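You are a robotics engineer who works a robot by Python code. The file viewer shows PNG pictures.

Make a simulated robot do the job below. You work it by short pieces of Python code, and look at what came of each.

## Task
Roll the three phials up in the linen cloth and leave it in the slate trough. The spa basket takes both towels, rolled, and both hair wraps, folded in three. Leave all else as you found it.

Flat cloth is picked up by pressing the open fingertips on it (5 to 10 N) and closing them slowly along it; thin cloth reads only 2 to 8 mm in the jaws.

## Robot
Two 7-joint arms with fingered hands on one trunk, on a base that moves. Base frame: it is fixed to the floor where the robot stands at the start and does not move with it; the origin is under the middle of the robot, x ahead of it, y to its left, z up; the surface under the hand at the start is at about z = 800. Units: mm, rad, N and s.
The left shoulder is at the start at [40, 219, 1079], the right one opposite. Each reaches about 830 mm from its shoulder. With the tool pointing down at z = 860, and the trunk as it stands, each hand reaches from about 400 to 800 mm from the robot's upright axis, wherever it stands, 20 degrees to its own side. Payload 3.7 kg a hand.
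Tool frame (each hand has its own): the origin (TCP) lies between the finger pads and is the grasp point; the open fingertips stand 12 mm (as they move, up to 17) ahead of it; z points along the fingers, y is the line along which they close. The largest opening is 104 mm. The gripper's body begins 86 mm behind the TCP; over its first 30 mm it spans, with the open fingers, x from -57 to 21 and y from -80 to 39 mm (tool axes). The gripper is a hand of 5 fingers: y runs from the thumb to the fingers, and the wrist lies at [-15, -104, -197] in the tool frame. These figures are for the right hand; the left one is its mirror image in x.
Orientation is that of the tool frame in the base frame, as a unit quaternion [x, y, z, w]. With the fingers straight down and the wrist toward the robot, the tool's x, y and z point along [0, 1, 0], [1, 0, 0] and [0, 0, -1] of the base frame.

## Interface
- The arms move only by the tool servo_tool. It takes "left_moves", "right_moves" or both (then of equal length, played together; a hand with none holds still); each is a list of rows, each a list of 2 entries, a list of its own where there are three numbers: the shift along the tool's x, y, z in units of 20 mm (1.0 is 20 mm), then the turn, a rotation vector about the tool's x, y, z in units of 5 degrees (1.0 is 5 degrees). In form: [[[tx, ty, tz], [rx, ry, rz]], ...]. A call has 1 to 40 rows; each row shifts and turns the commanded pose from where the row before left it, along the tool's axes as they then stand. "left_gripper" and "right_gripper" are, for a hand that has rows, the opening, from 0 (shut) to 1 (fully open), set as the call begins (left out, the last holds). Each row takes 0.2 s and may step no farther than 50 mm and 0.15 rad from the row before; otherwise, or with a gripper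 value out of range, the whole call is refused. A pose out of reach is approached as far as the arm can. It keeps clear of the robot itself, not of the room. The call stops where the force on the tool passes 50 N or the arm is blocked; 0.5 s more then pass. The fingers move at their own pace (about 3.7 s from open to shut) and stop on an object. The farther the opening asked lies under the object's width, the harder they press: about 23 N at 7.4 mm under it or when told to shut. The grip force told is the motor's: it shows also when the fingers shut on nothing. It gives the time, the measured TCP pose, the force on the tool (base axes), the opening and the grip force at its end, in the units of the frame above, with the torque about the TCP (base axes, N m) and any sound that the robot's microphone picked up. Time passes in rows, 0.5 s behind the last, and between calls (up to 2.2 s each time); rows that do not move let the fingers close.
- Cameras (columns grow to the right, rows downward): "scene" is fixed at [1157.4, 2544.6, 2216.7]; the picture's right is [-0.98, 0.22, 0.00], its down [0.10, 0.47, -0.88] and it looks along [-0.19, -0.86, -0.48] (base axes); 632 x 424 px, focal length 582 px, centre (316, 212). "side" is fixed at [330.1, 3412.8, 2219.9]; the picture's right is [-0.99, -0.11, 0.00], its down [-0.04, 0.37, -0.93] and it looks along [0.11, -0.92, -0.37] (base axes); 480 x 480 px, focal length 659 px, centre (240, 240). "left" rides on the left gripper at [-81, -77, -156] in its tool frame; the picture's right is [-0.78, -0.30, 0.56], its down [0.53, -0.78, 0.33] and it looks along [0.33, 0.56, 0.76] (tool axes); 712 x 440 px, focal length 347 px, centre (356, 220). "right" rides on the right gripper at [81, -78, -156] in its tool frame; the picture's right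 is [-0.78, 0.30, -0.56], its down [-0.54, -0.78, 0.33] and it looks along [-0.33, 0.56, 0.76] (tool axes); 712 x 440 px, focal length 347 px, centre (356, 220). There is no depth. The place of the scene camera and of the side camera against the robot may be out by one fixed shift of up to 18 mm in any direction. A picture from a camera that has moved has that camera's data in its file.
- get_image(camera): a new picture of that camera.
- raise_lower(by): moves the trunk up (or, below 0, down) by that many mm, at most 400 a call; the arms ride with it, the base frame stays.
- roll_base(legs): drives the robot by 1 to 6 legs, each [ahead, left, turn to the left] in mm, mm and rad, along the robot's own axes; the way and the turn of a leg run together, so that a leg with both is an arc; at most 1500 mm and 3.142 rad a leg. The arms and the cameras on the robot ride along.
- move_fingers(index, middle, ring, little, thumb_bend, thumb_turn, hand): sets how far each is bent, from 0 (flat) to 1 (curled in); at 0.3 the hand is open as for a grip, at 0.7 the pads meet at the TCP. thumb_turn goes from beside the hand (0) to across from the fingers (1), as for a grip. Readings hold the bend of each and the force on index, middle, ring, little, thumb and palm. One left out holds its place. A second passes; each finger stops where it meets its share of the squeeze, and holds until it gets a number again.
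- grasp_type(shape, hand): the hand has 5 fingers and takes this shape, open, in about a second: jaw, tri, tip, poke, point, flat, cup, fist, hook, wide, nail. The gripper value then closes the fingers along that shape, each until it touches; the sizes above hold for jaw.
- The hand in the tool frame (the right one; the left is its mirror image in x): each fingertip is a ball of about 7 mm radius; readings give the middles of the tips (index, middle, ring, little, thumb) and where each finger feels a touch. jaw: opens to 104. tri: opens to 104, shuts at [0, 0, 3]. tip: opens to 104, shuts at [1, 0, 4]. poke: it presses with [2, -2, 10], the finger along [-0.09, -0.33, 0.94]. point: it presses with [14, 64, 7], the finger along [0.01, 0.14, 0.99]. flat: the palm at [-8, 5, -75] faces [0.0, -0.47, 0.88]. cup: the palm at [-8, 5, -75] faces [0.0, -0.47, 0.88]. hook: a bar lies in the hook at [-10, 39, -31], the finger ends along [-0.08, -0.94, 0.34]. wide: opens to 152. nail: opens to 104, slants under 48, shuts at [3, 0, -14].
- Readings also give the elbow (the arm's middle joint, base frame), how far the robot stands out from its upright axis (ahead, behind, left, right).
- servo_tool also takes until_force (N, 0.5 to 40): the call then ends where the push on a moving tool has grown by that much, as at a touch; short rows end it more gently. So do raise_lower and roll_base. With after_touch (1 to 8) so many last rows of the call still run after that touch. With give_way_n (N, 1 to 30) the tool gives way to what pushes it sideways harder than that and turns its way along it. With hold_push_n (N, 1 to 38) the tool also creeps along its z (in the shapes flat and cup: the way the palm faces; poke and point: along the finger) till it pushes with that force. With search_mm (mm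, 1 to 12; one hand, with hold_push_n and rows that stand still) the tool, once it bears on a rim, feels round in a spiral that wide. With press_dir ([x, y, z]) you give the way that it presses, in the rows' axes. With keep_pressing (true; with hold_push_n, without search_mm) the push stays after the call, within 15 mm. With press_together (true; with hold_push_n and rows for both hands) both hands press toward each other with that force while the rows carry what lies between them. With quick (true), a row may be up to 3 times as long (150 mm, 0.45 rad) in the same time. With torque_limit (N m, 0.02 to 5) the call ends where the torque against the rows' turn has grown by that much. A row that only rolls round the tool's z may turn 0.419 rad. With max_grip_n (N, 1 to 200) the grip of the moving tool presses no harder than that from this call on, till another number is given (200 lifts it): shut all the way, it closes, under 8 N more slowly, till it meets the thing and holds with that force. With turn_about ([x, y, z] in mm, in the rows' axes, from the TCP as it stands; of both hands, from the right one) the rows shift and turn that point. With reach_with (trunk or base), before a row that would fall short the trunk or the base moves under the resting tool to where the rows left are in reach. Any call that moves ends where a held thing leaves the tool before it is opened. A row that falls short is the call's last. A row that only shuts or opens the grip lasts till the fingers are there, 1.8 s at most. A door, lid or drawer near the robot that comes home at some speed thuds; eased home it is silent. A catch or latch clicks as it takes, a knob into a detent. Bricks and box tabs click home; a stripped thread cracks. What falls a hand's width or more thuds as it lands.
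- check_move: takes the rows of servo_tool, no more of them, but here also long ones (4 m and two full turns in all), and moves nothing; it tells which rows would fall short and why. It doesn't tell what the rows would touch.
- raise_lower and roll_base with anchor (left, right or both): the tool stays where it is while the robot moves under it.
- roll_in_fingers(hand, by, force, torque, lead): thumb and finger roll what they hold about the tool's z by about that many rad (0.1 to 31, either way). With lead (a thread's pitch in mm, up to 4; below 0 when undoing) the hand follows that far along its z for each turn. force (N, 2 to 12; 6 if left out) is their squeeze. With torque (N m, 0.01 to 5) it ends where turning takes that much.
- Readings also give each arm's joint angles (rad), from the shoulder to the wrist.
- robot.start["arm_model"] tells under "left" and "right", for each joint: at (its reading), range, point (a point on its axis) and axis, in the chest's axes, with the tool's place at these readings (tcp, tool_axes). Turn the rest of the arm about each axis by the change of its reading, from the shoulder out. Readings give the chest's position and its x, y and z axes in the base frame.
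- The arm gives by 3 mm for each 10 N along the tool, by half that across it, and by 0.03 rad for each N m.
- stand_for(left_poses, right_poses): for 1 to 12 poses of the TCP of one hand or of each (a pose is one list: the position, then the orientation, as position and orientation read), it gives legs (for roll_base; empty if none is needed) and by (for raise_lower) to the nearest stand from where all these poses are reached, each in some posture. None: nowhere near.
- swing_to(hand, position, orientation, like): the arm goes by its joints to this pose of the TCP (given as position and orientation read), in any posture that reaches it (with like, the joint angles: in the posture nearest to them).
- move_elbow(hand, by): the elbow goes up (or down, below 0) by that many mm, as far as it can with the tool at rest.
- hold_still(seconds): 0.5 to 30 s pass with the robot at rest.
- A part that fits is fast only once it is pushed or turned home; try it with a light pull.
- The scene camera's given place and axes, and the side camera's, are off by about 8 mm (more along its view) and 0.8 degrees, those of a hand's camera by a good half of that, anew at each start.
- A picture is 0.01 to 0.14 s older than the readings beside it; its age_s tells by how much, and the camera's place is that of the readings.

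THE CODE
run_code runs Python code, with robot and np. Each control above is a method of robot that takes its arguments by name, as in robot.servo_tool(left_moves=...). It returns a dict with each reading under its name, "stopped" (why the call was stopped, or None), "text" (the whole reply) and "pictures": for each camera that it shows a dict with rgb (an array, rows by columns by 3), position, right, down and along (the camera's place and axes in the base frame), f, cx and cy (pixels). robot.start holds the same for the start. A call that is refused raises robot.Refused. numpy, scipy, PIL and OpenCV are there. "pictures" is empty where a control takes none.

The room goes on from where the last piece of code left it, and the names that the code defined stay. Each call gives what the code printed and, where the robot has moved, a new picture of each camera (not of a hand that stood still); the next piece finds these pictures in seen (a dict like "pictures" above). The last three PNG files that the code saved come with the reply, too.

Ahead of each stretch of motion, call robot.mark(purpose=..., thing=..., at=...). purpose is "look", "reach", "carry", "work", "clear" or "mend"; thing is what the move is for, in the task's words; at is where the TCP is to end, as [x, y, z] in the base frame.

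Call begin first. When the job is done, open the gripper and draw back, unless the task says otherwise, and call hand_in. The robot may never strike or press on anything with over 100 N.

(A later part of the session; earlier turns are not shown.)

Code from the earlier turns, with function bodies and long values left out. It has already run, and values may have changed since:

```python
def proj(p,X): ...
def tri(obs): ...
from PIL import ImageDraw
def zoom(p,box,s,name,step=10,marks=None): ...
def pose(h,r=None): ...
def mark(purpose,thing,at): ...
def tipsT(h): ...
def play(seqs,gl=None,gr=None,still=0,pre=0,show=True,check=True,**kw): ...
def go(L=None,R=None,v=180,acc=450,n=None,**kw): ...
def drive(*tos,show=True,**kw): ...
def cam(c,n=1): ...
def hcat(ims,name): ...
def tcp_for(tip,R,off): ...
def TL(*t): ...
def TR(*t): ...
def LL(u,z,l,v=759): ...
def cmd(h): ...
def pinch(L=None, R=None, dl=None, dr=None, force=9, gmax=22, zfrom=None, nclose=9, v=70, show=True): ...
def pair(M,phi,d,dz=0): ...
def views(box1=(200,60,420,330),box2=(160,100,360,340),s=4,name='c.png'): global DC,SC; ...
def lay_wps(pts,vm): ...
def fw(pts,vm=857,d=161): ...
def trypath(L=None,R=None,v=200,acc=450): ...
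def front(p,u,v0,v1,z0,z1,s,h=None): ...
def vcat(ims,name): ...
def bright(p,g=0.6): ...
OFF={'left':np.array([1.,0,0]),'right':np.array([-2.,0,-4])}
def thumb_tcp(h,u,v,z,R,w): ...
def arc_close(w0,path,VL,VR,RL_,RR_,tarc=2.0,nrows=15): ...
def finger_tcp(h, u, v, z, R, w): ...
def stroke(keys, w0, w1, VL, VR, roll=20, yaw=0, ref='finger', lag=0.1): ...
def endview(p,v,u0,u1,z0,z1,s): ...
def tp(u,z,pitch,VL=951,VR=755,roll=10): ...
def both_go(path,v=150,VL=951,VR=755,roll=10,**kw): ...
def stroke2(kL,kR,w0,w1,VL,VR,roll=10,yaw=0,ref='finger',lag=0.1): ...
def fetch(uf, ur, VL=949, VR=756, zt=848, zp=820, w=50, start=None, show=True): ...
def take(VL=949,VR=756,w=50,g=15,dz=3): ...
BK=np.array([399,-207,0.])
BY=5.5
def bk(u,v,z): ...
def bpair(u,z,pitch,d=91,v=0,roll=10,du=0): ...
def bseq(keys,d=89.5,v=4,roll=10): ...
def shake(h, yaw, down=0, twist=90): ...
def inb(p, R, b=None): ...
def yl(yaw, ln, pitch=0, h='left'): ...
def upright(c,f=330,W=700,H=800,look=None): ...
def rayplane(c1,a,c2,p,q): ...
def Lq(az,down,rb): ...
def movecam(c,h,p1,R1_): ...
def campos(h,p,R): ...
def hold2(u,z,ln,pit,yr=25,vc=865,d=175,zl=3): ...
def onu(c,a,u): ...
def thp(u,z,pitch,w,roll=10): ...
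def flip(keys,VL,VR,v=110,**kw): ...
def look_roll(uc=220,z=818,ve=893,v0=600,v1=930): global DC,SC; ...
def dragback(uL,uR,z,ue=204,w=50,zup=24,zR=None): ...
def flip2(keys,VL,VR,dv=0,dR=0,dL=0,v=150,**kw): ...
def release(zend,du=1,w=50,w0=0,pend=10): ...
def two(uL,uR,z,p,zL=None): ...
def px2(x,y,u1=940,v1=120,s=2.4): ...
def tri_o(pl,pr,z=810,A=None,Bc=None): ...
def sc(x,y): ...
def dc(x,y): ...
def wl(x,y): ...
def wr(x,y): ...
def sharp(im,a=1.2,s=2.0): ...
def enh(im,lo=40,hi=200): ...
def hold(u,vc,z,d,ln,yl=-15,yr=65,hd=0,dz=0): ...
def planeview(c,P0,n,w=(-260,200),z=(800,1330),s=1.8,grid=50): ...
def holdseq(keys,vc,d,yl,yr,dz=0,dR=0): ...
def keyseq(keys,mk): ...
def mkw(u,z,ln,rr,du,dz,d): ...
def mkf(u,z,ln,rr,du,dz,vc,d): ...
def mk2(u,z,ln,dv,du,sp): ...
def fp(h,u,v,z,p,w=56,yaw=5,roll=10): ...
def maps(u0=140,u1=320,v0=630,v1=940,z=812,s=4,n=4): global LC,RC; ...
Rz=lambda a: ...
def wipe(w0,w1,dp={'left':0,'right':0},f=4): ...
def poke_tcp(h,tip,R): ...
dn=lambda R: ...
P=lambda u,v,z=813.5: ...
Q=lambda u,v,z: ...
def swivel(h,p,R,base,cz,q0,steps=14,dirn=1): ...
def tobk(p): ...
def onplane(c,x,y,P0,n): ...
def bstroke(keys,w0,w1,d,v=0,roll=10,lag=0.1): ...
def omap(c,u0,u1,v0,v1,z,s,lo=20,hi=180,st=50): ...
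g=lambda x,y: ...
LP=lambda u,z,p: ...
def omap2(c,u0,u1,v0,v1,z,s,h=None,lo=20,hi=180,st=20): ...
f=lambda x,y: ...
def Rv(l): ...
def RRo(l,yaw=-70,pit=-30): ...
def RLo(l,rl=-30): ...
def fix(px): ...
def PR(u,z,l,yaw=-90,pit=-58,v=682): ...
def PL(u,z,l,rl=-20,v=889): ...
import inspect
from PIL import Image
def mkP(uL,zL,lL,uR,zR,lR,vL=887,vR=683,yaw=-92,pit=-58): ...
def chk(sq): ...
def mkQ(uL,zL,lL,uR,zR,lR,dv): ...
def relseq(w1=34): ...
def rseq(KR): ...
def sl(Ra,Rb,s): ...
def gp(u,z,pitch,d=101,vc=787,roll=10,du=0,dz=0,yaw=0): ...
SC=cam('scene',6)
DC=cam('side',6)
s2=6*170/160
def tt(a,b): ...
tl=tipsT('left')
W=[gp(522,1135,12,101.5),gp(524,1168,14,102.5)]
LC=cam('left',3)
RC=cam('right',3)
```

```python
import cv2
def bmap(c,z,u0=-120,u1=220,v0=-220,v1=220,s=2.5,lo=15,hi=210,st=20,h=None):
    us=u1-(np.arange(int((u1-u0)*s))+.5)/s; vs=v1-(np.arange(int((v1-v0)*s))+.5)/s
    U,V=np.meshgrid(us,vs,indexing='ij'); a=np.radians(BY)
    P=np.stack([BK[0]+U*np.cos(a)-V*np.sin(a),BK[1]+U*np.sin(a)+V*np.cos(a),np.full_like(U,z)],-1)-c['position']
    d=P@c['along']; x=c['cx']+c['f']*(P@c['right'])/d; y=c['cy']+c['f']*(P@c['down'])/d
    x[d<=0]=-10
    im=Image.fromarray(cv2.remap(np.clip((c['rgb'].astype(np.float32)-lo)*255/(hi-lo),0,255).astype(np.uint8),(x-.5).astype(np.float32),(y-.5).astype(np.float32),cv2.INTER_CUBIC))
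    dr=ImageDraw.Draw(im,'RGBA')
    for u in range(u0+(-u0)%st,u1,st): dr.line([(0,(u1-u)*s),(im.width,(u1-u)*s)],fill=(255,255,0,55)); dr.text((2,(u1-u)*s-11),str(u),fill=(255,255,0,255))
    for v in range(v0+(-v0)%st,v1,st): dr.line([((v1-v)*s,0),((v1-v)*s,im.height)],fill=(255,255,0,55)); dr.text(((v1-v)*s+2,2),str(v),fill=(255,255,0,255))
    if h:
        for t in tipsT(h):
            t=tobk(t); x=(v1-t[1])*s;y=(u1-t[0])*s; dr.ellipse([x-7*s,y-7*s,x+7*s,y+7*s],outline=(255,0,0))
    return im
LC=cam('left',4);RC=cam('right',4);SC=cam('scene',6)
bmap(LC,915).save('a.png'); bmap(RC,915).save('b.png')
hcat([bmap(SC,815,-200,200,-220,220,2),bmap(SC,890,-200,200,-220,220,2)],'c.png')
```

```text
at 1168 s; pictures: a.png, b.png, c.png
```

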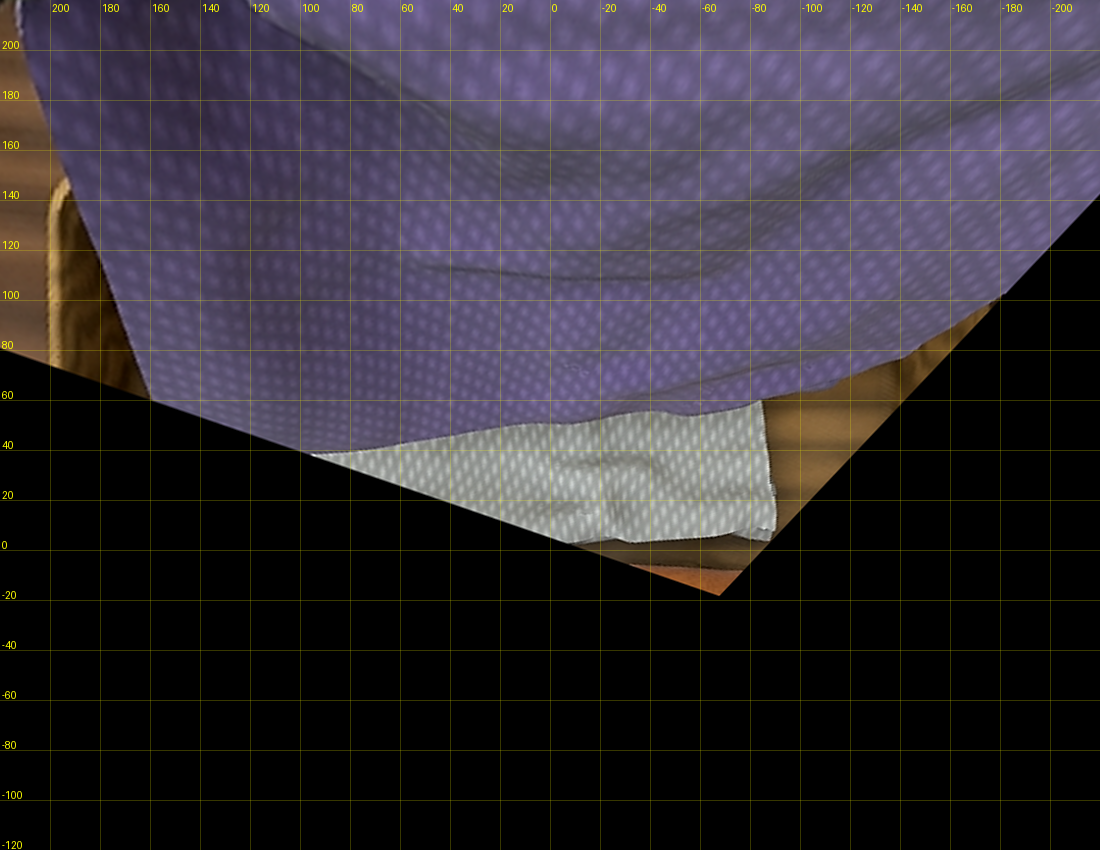

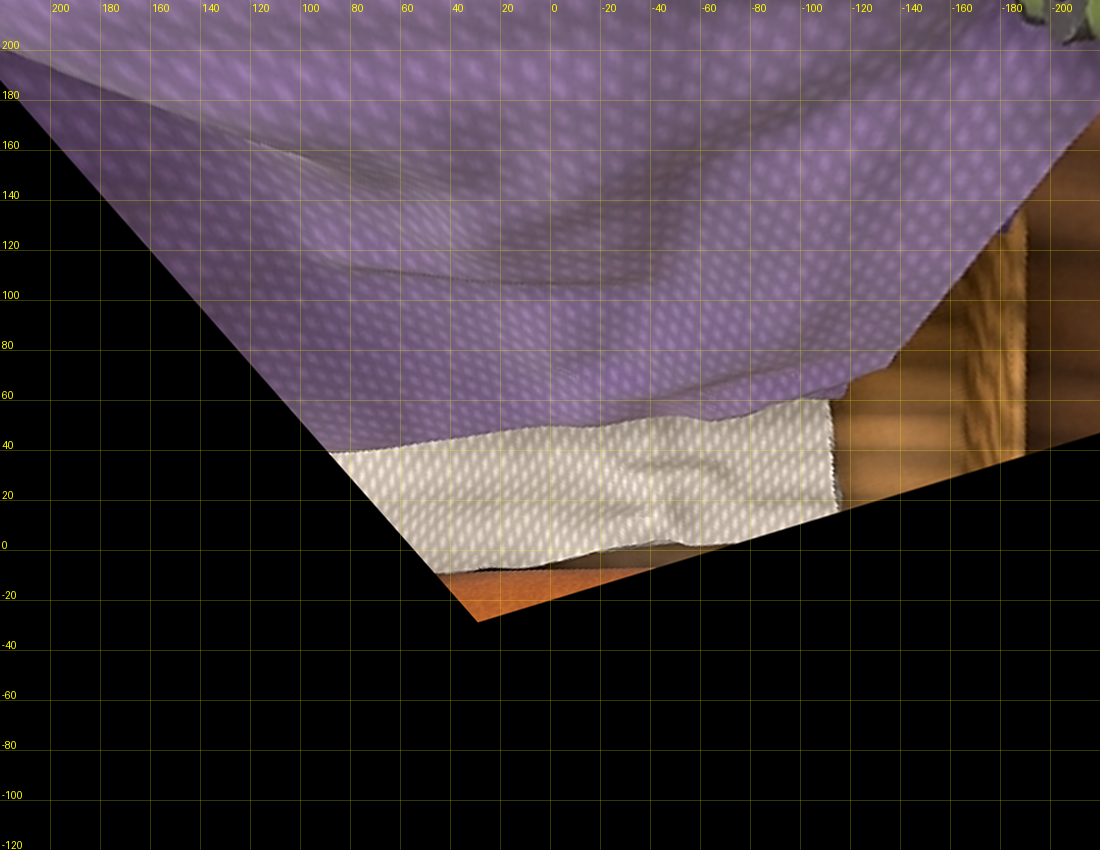

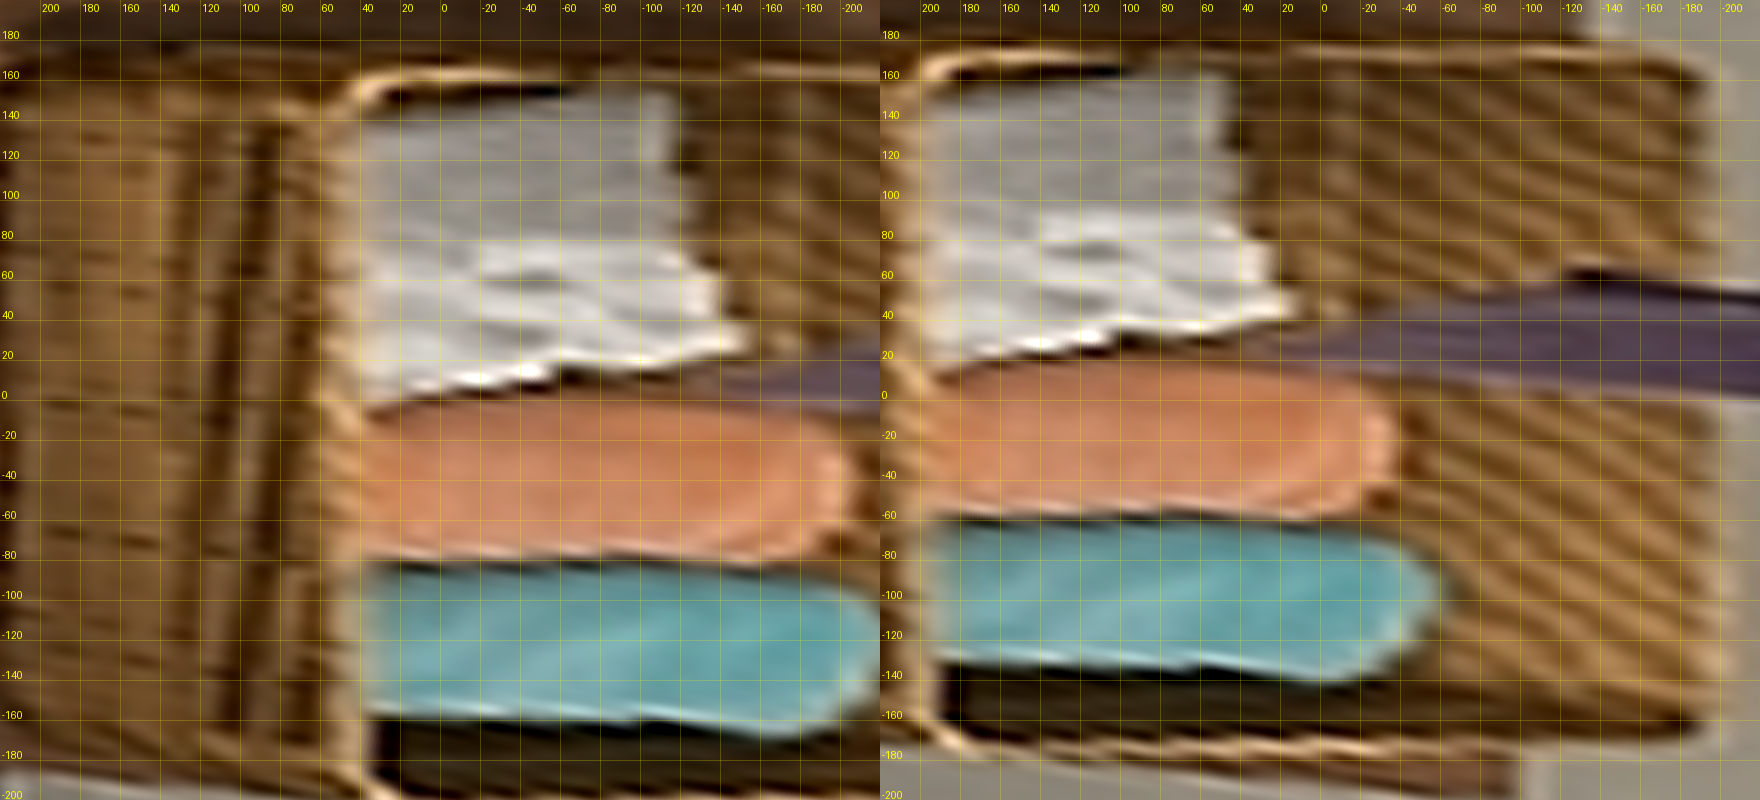

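```python
def mkB(u,z,p,d,v,du): return bpair(u,z,p,d=d,v=v,du=du)
k1=[(0,59.5,1168,14,102.5,-20.6,0),(0.7,112,1140,14,102.5,-6,4),(1.4,141,1104,12,102.5,0,7),(1.8,141,1094,11,102.5,0,7),(2.3,122,1068,10,102.5,0,6),(2.7,95,1047,9,102.5,0,4),(3.2,58,1020,6,103,0,2),(4.0,14,984,2,103,0,0)]
k2=[(4.6,-14,958,-8,103,0,0),(5.0,-10,943,-12,103,0,0),(5.4,12,935,-12,103,0,0),(5.8,42,924,-10,103.5,0,0),(6.3,76,899,-4,103.5,0,0),(6.9,104,866,5,103.5,0,0),(7.6,119,841,12,103.5,0,0)]
chk(keyseq(k1+k2,mkB))
print(cmd('left')[0],cmd('right')[0],[x[0] for x in mkB(*k1[0][1:])])
```

```text
every row is in reach
[ 454.7 -115.8 1167.4] [ 469.  -320.  1164.7] [array([ 455. , -115.8, 1168. ]), array([ 468.6, -319.8, 1165. ])]
at 1168 s; pictures: scene, side
```

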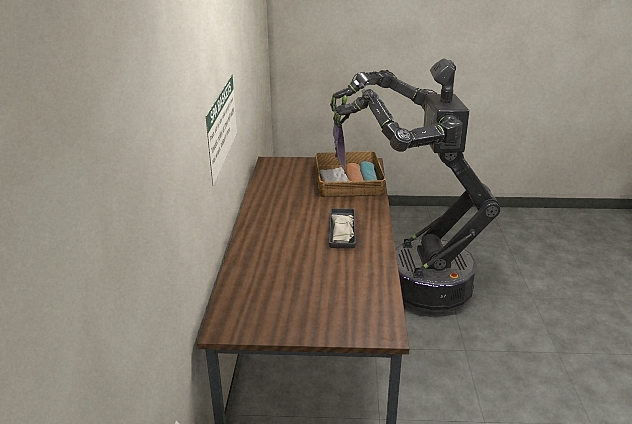

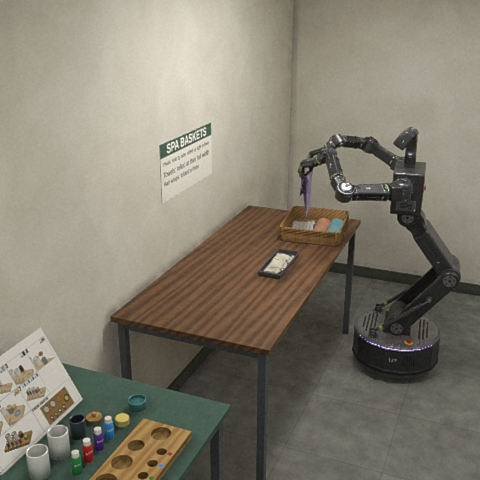

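```python
k0=[(0,59.5,1168,14,102.5,-20.6,0),(0.8,108,1142,14,102.5,-7,3),(1.6,136,1106,12,102.5,0,6),(2.0,139,1090,11,102.5,0,7)]
mark('carry','hair wrap (purple): lower into the basket',bk(139,4,1090))
play(keyseq(k0,mkB),still=1)
LC=cam('left',4);RC=cam('right',4)
bmap(LC,838,-20,240).save('a.png'); bmap(RC,838,-20,240).save('b.png')
views((280,90,400,210),(260,140,360,250),7)
```

```text
t=1171.4 stopped: None | base u,v,deg -134 -263 5.4 chest z 1168
  L [ 540.3  -87.5 1091.4] ypr [  4.5  12.2 -10. ] F [ 0.4 -1.1 -0.8] w 0.0 gf 19.6 ff [0.0, 0.1, 0.0, 0.0, 0.1, 0.1] elb [ 166.  106. 1151.]
  R [ 537.9 -291.1 1086.6] ypr [ 6.5 10.5  9.7] F [ 0.4 -0.1 -0.3] w 0.0 gf 9.4 ff [0.0, 0.0, 0.0, 0.1, 0.0, 0.0] elb [ 220. -583. 1222.]
   > left joints allow a turn about the tool's z of: [1.222, -1.396]
   > right joints allow a turn about the tool's z of: [1.396, -1.396]
at 1173 s; pictures: scene, right, left, side, a.png, b.png, c.png
```

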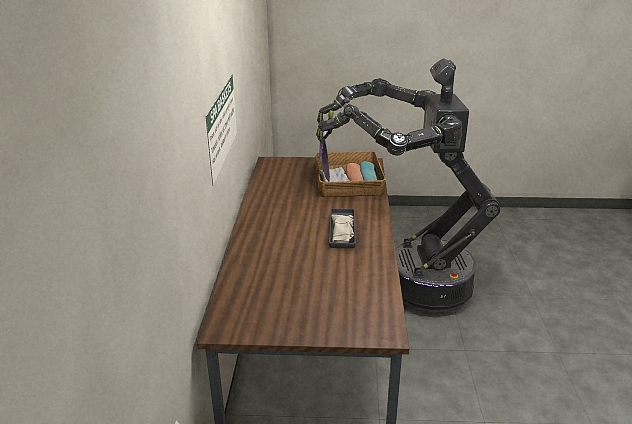

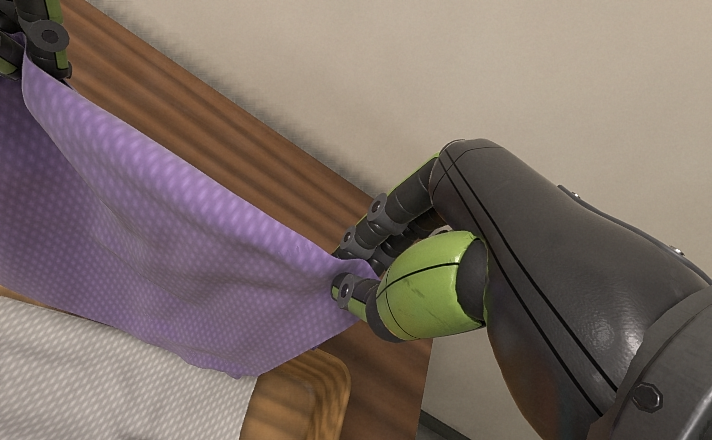

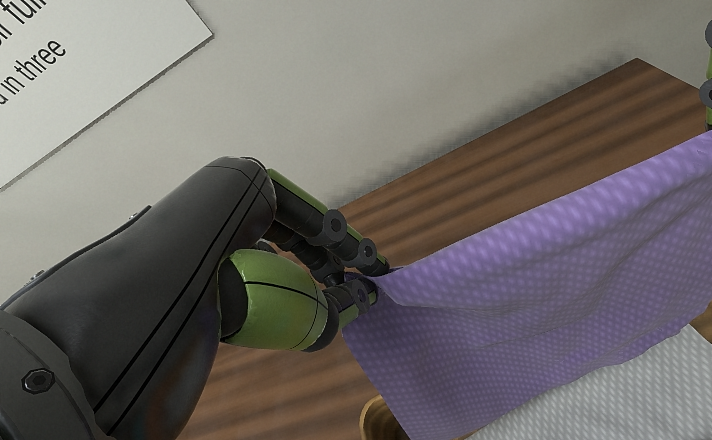

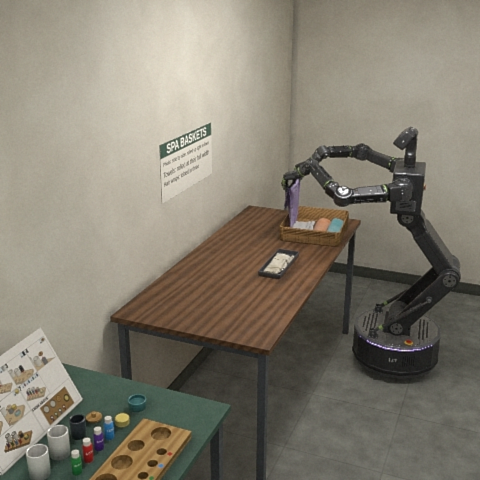

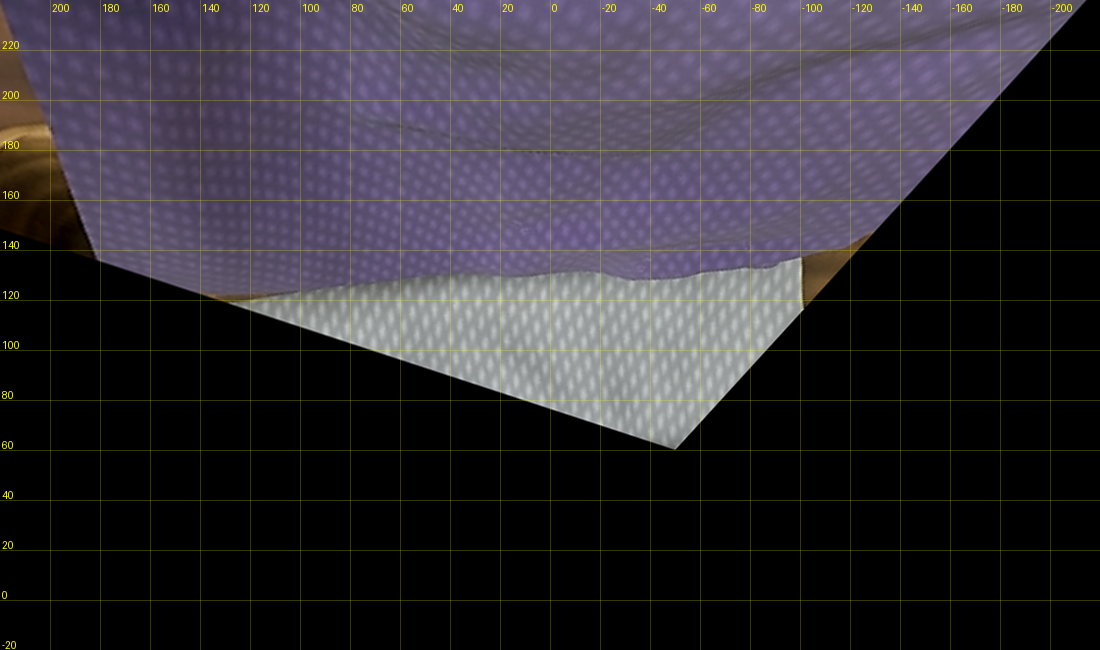

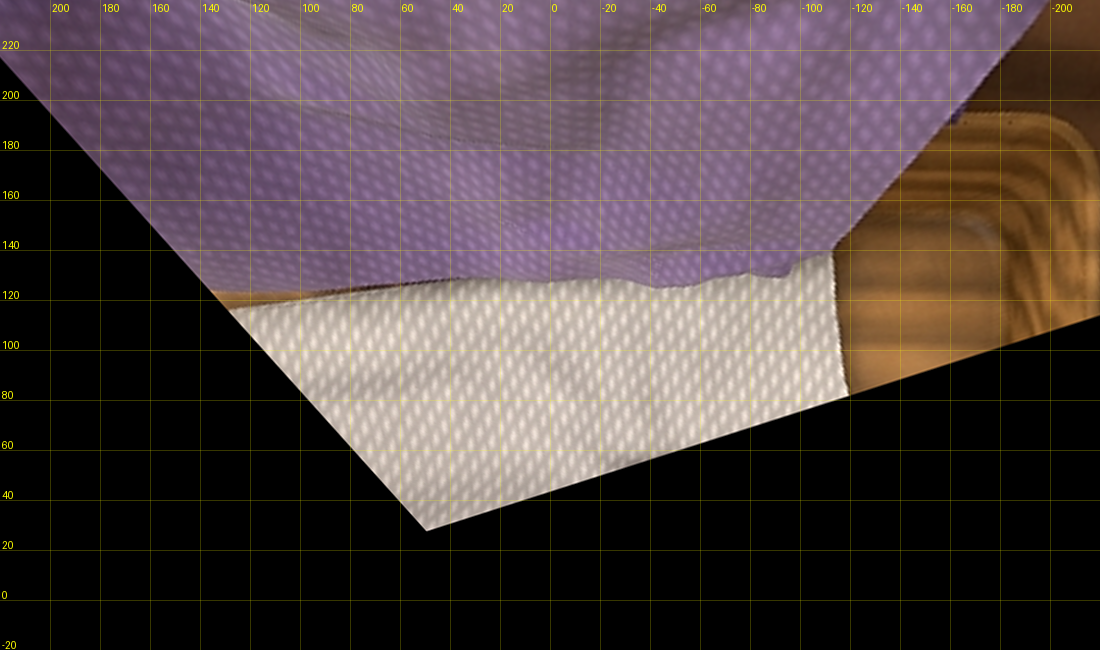

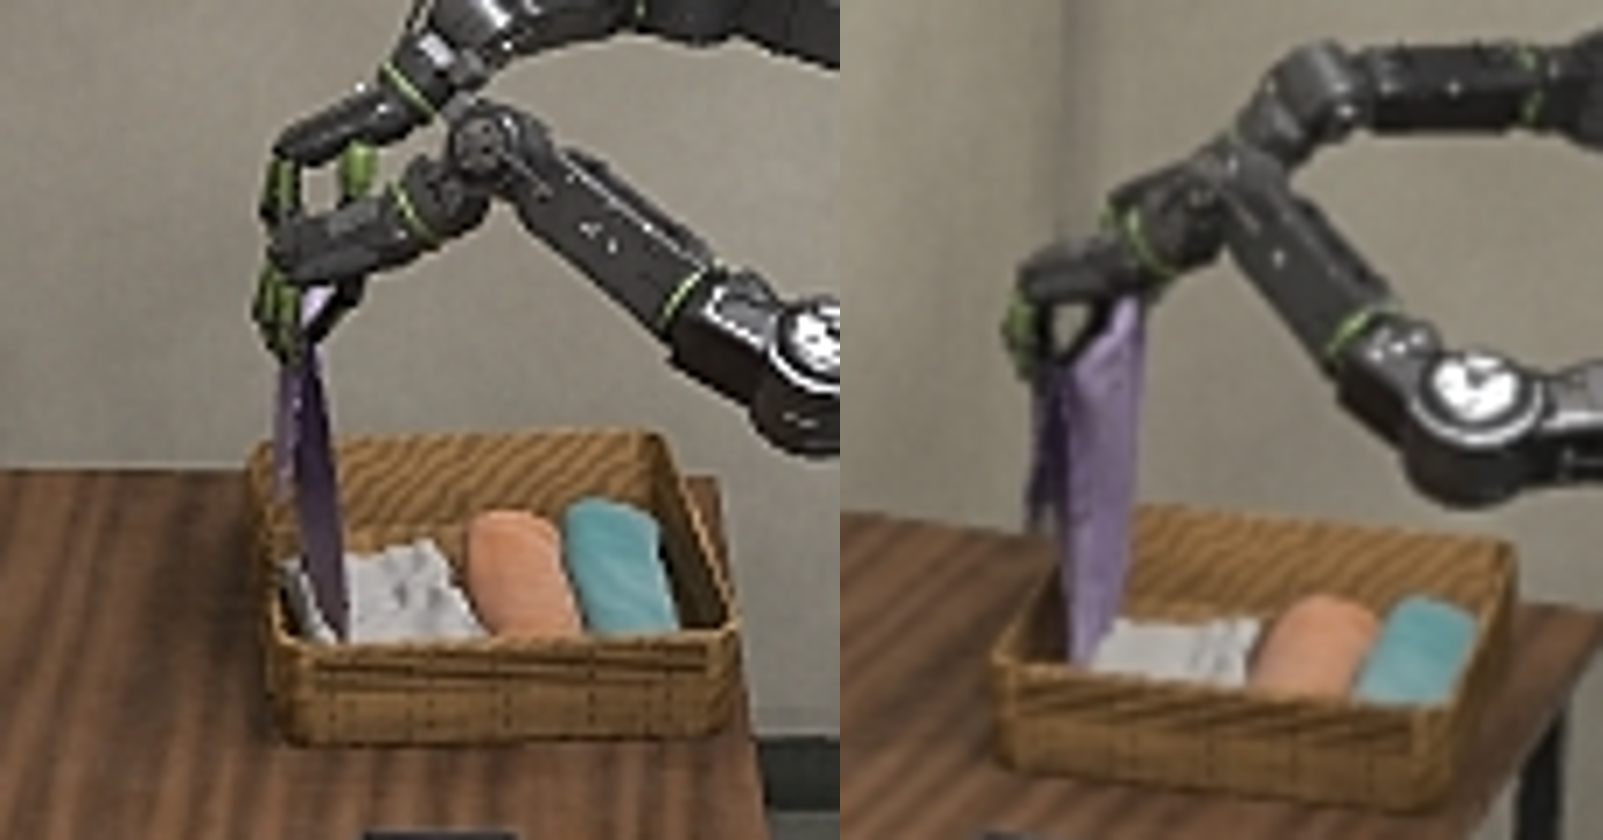

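```python
k1=[(0,139,1090,11,102.5,0,7),(0.4,108,1069,10,102.5,0,6),(0.8,78,1042,8,102.5,0,4),(1.3,46,1013,6,103,0,2),(2.0,12,983,2,103,0,0)]
mark('work','hair wrap (purple): lay the first third in the basket',bk(12,4,983))
play(keyseq(k1,mkB))
LC=cam('left',4);RC=cam('right',4)
zoom(LC,(200,100,712,440),2,'a.png',step=0); zoom(RC,(0,100,512,440),2,'b.png',step=0)
views((300,100,400,205),(270,160,360,250),8)
```

```text
t=1175.6 stopped: None | base u,v,deg -134 -263 5.4 chest z 1167
  L [406.7 -96.9 981.2] ypr [ 4.4  2.7 -9.9] F [ 0.8 -2.4 -0.8] w 0.0 gf 20.2 ff [0.0, 0.0, 0.0, 0.1, 0.1, 0.0] elb [ 113.  167. 1095.]
  R [ 418.2 -306.2  980.6] ypr [6.3 1.3 9.8] F [0.1 0.8 0. ] w 0.0 gf 9.1 ff [0.1, 0.0, 0.0, 0.1, 0.0, 0.0] elb [ 200. -637. 1184.]
   > left joints allow a turn about the tool's z of: [2.618, -2.618]
   > right joints allow a turn about the tool's z of: [2.618, -2.793]
at 1176 s; pictures: scene, right, left, side, a.png, b.png, c.png
```

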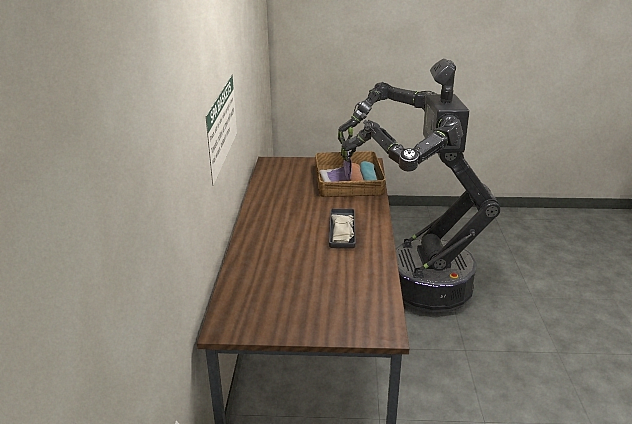

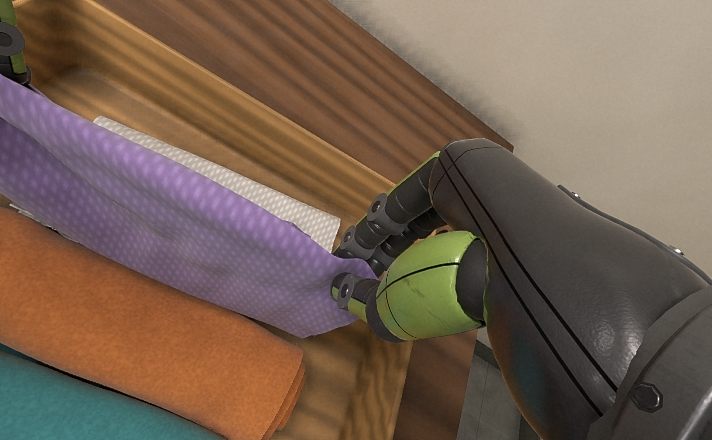

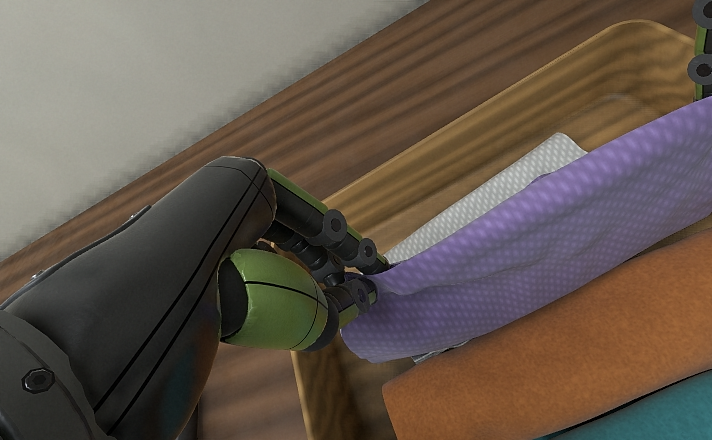

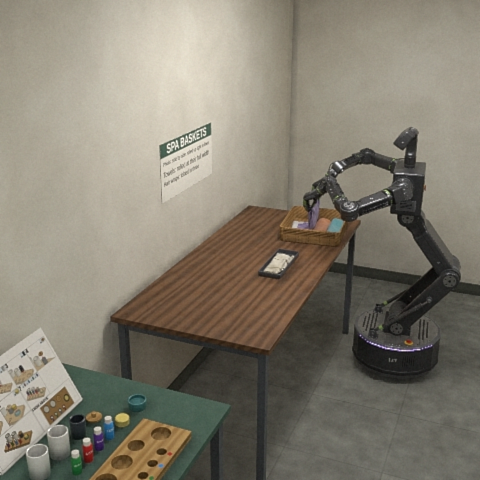

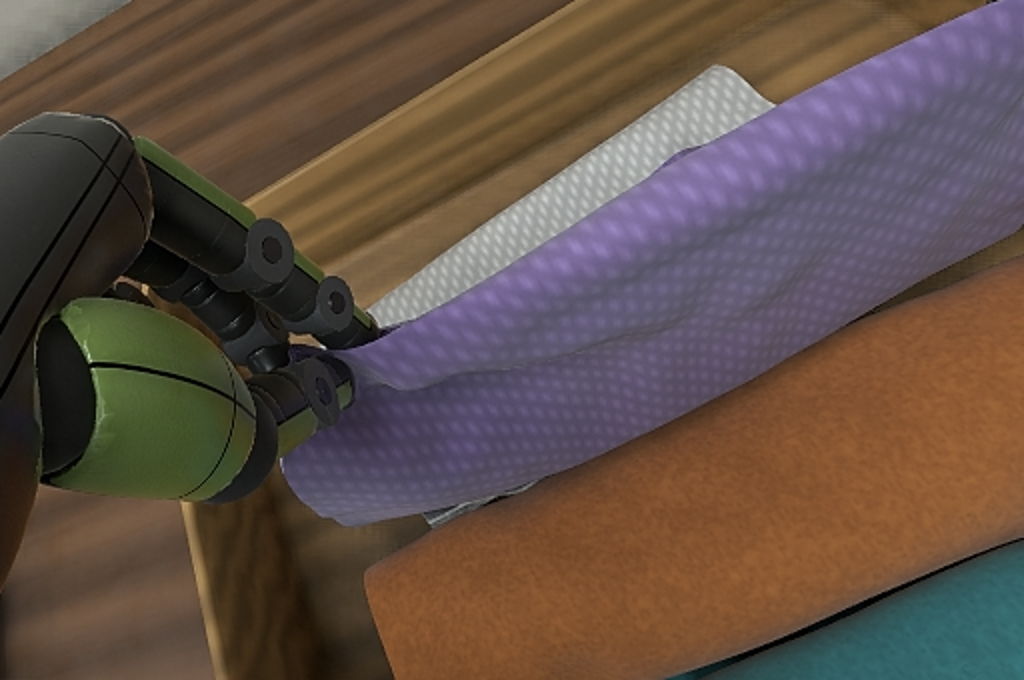

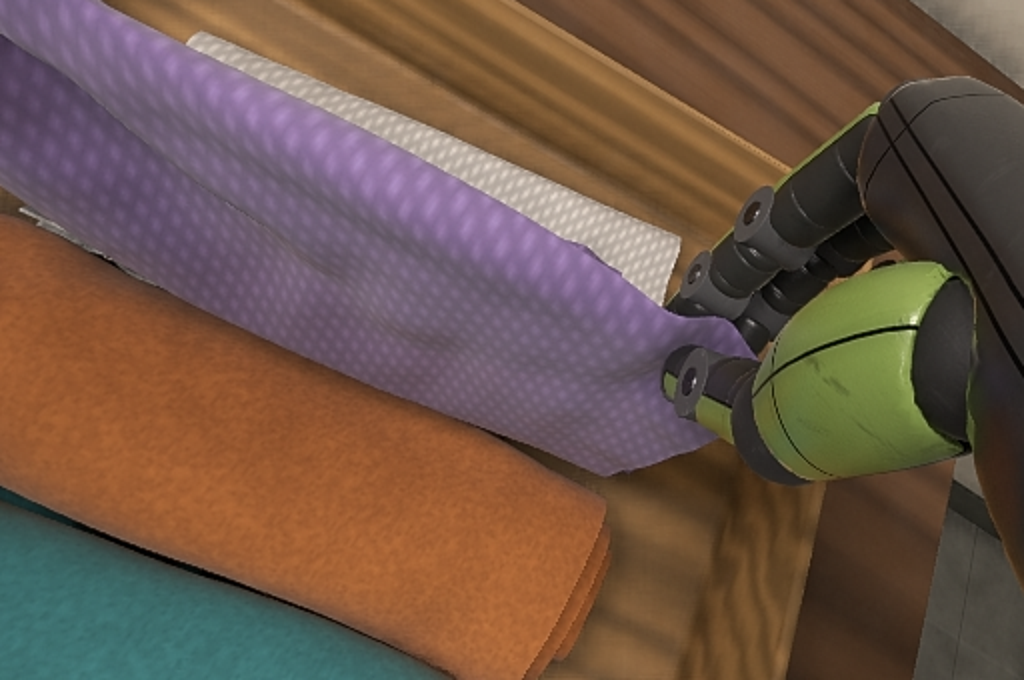

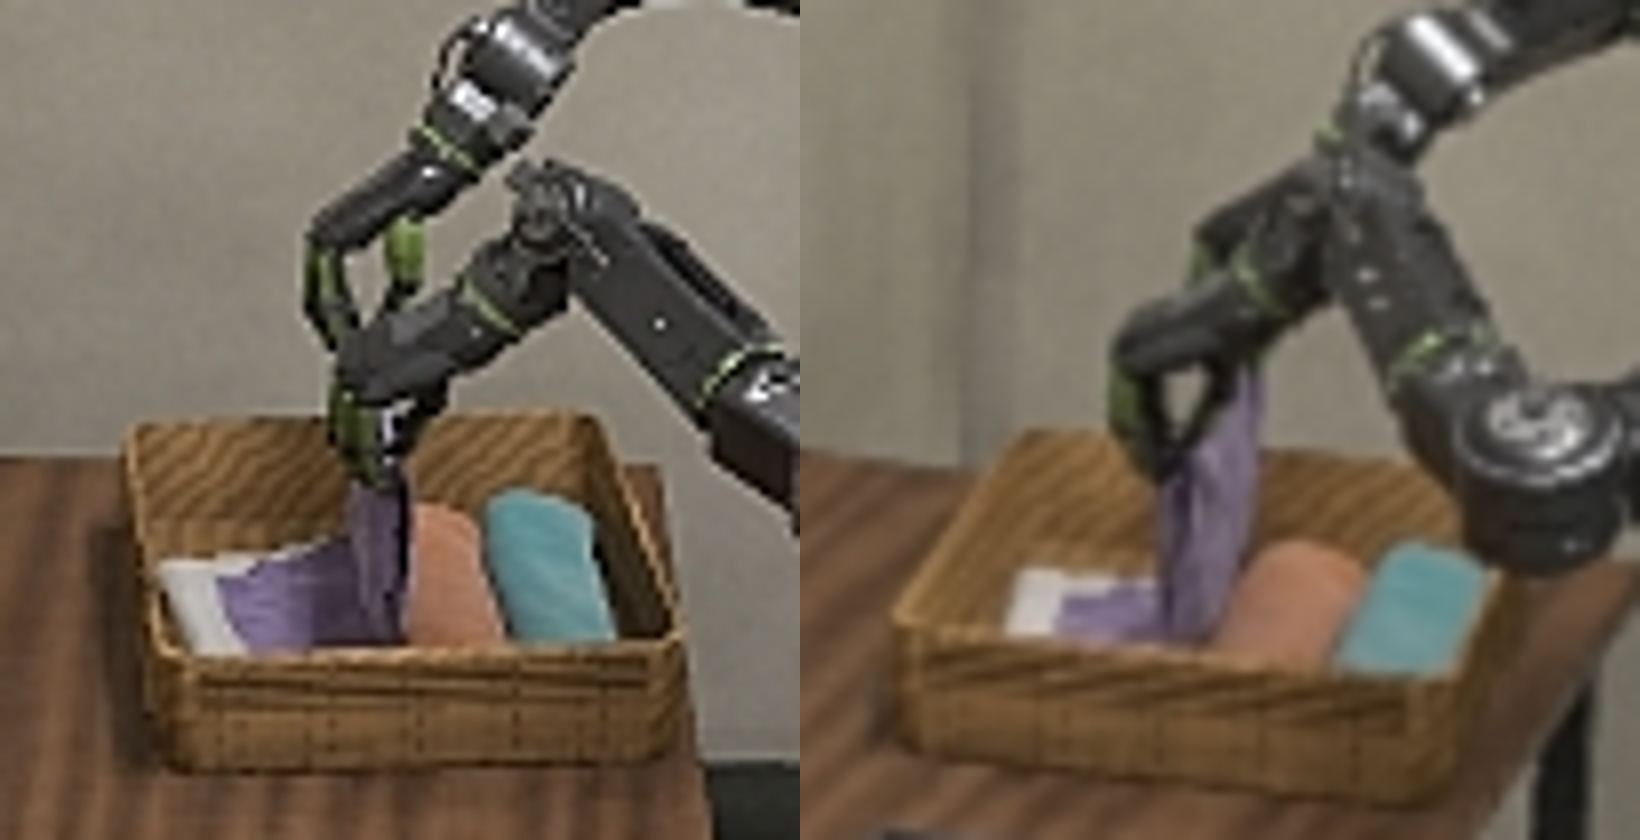

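```python
SC=cam('scene',8)
hcat([bmap(SC,817,-40,200,-200,160,3,st=20)],'c.png')
bmap(LC,817,-40,200,-200,200,2.5).save('a.png'); bmap(RC,817,-40,200,-200,200,2.5).save('b.png')
```

```text
at 1176 s; pictures: c.png, a.png, b.png
```

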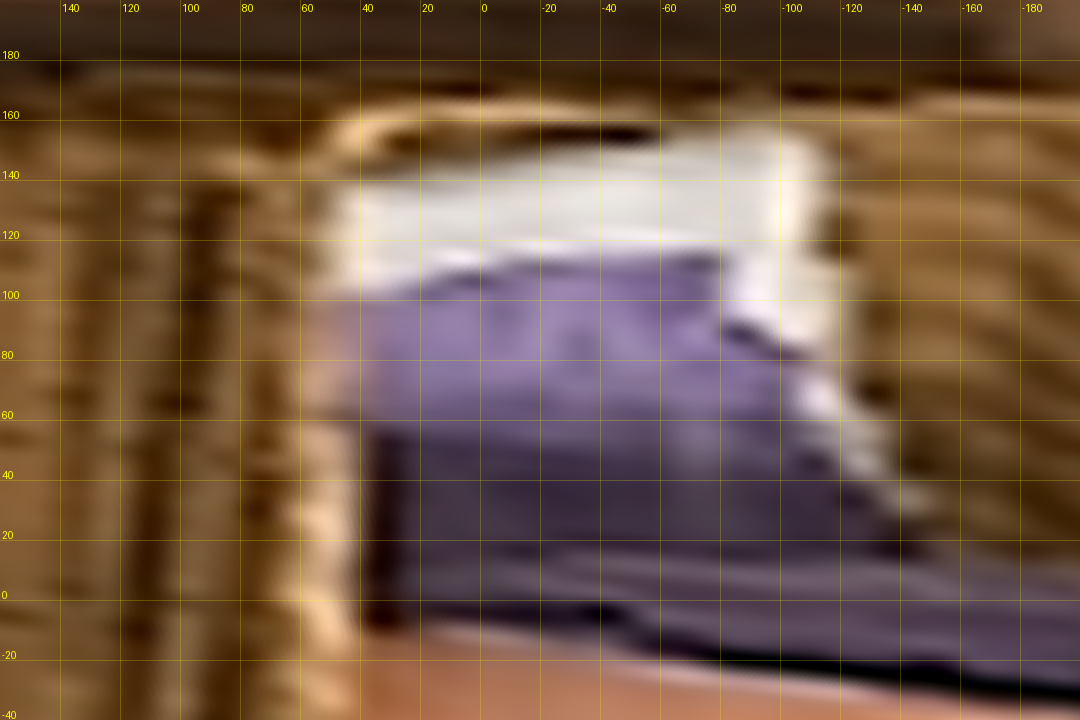

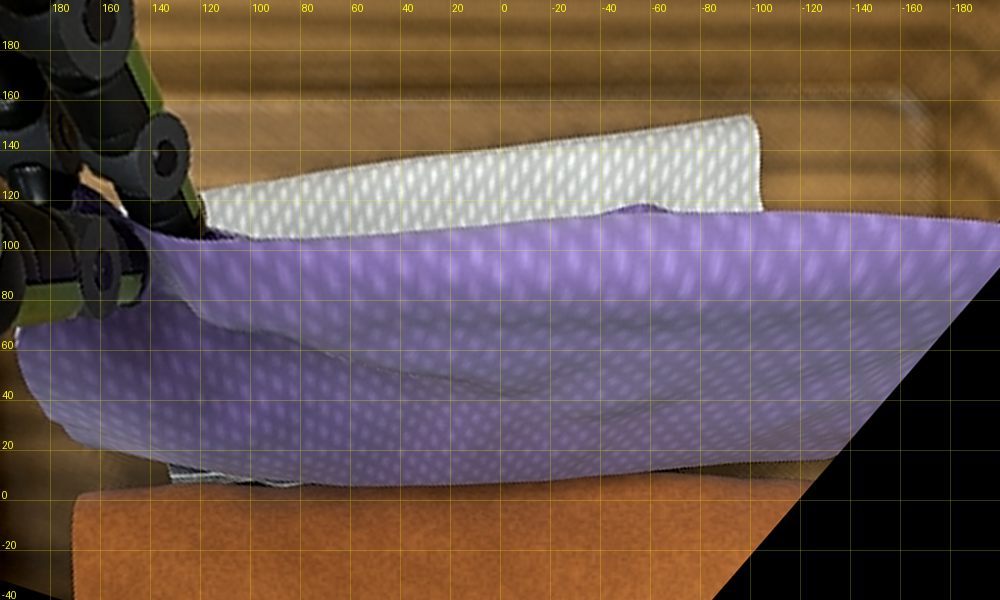

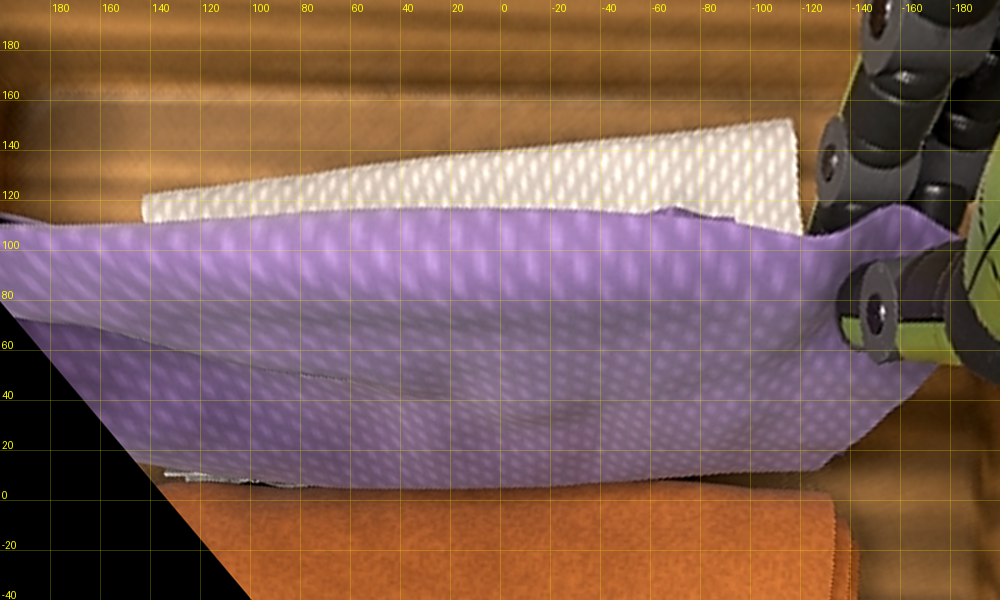

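```python
k1b=[(0,12,983,2,103,0,0),(0.6,52,1026,6,102.5,-1,2),(1.2,105,1072,10,102.5,-4,6),(1.8,152,1090,13,102.5,-6,10),(2.4,166,1088,14,102.5,-6,11),(3.0,166,1086,14,102.5,-6,11),
     (3.4,140,1068,12,102.5,-6,10),(3.7,113,1055,10,102.5,-6,8),(4.05,84,1036,8,102.5,-5,6),(4.5,48,1006,6,102.5,-4,3),(5.2,14,974,2,102.5,-3,1)]
mark('mend','hair wrap (purple): lay the first third further out',bk(14,1,974))
play(keyseq(k1b,mkB))
LC=cam('left',4);RC=cam('right',4);SC=cam('scene',8)
bmap(LC,817,-40,200,-200,200,2.5).save('a.png'); bmap(RC,817,-40,200,-200,200,2.5).save('b.png')
views((300,100,400,205),(270,160,360,250),8)
```

```text
t=1182.0 stopped: None | base u,v,deg -134 -263 5.4 chest z 1167
  L [ 409.  -103.8  973.7] ypr [  4.3   2.8 -10.3] F [ 0.7 -1.4 -0.7] w 0.0 gf 19.8 ff [0.0, 0.1, 0.0, 0.0, 0.1, 0.1] elb [ 115.  164. 1090.]
  R [ 421.  -307.3  971.3] ypr [6.3 1.3 9.8] F [ 0.8 -0.2 -0.2] w 0.0 gf 8.6 ff [0.2, 0.0, 0.2, 0.0, 0.1, 0.0] elb [ 200. -637. 1180.]
   > left joints allow a turn about the tool's z of: [2.618, -2.618]
   > right joints allow a turn about the tool's z of: [2.618, -2.793]
at 1182 s; pictures: scene, right, left, side, a.png, b.png, c.png
```

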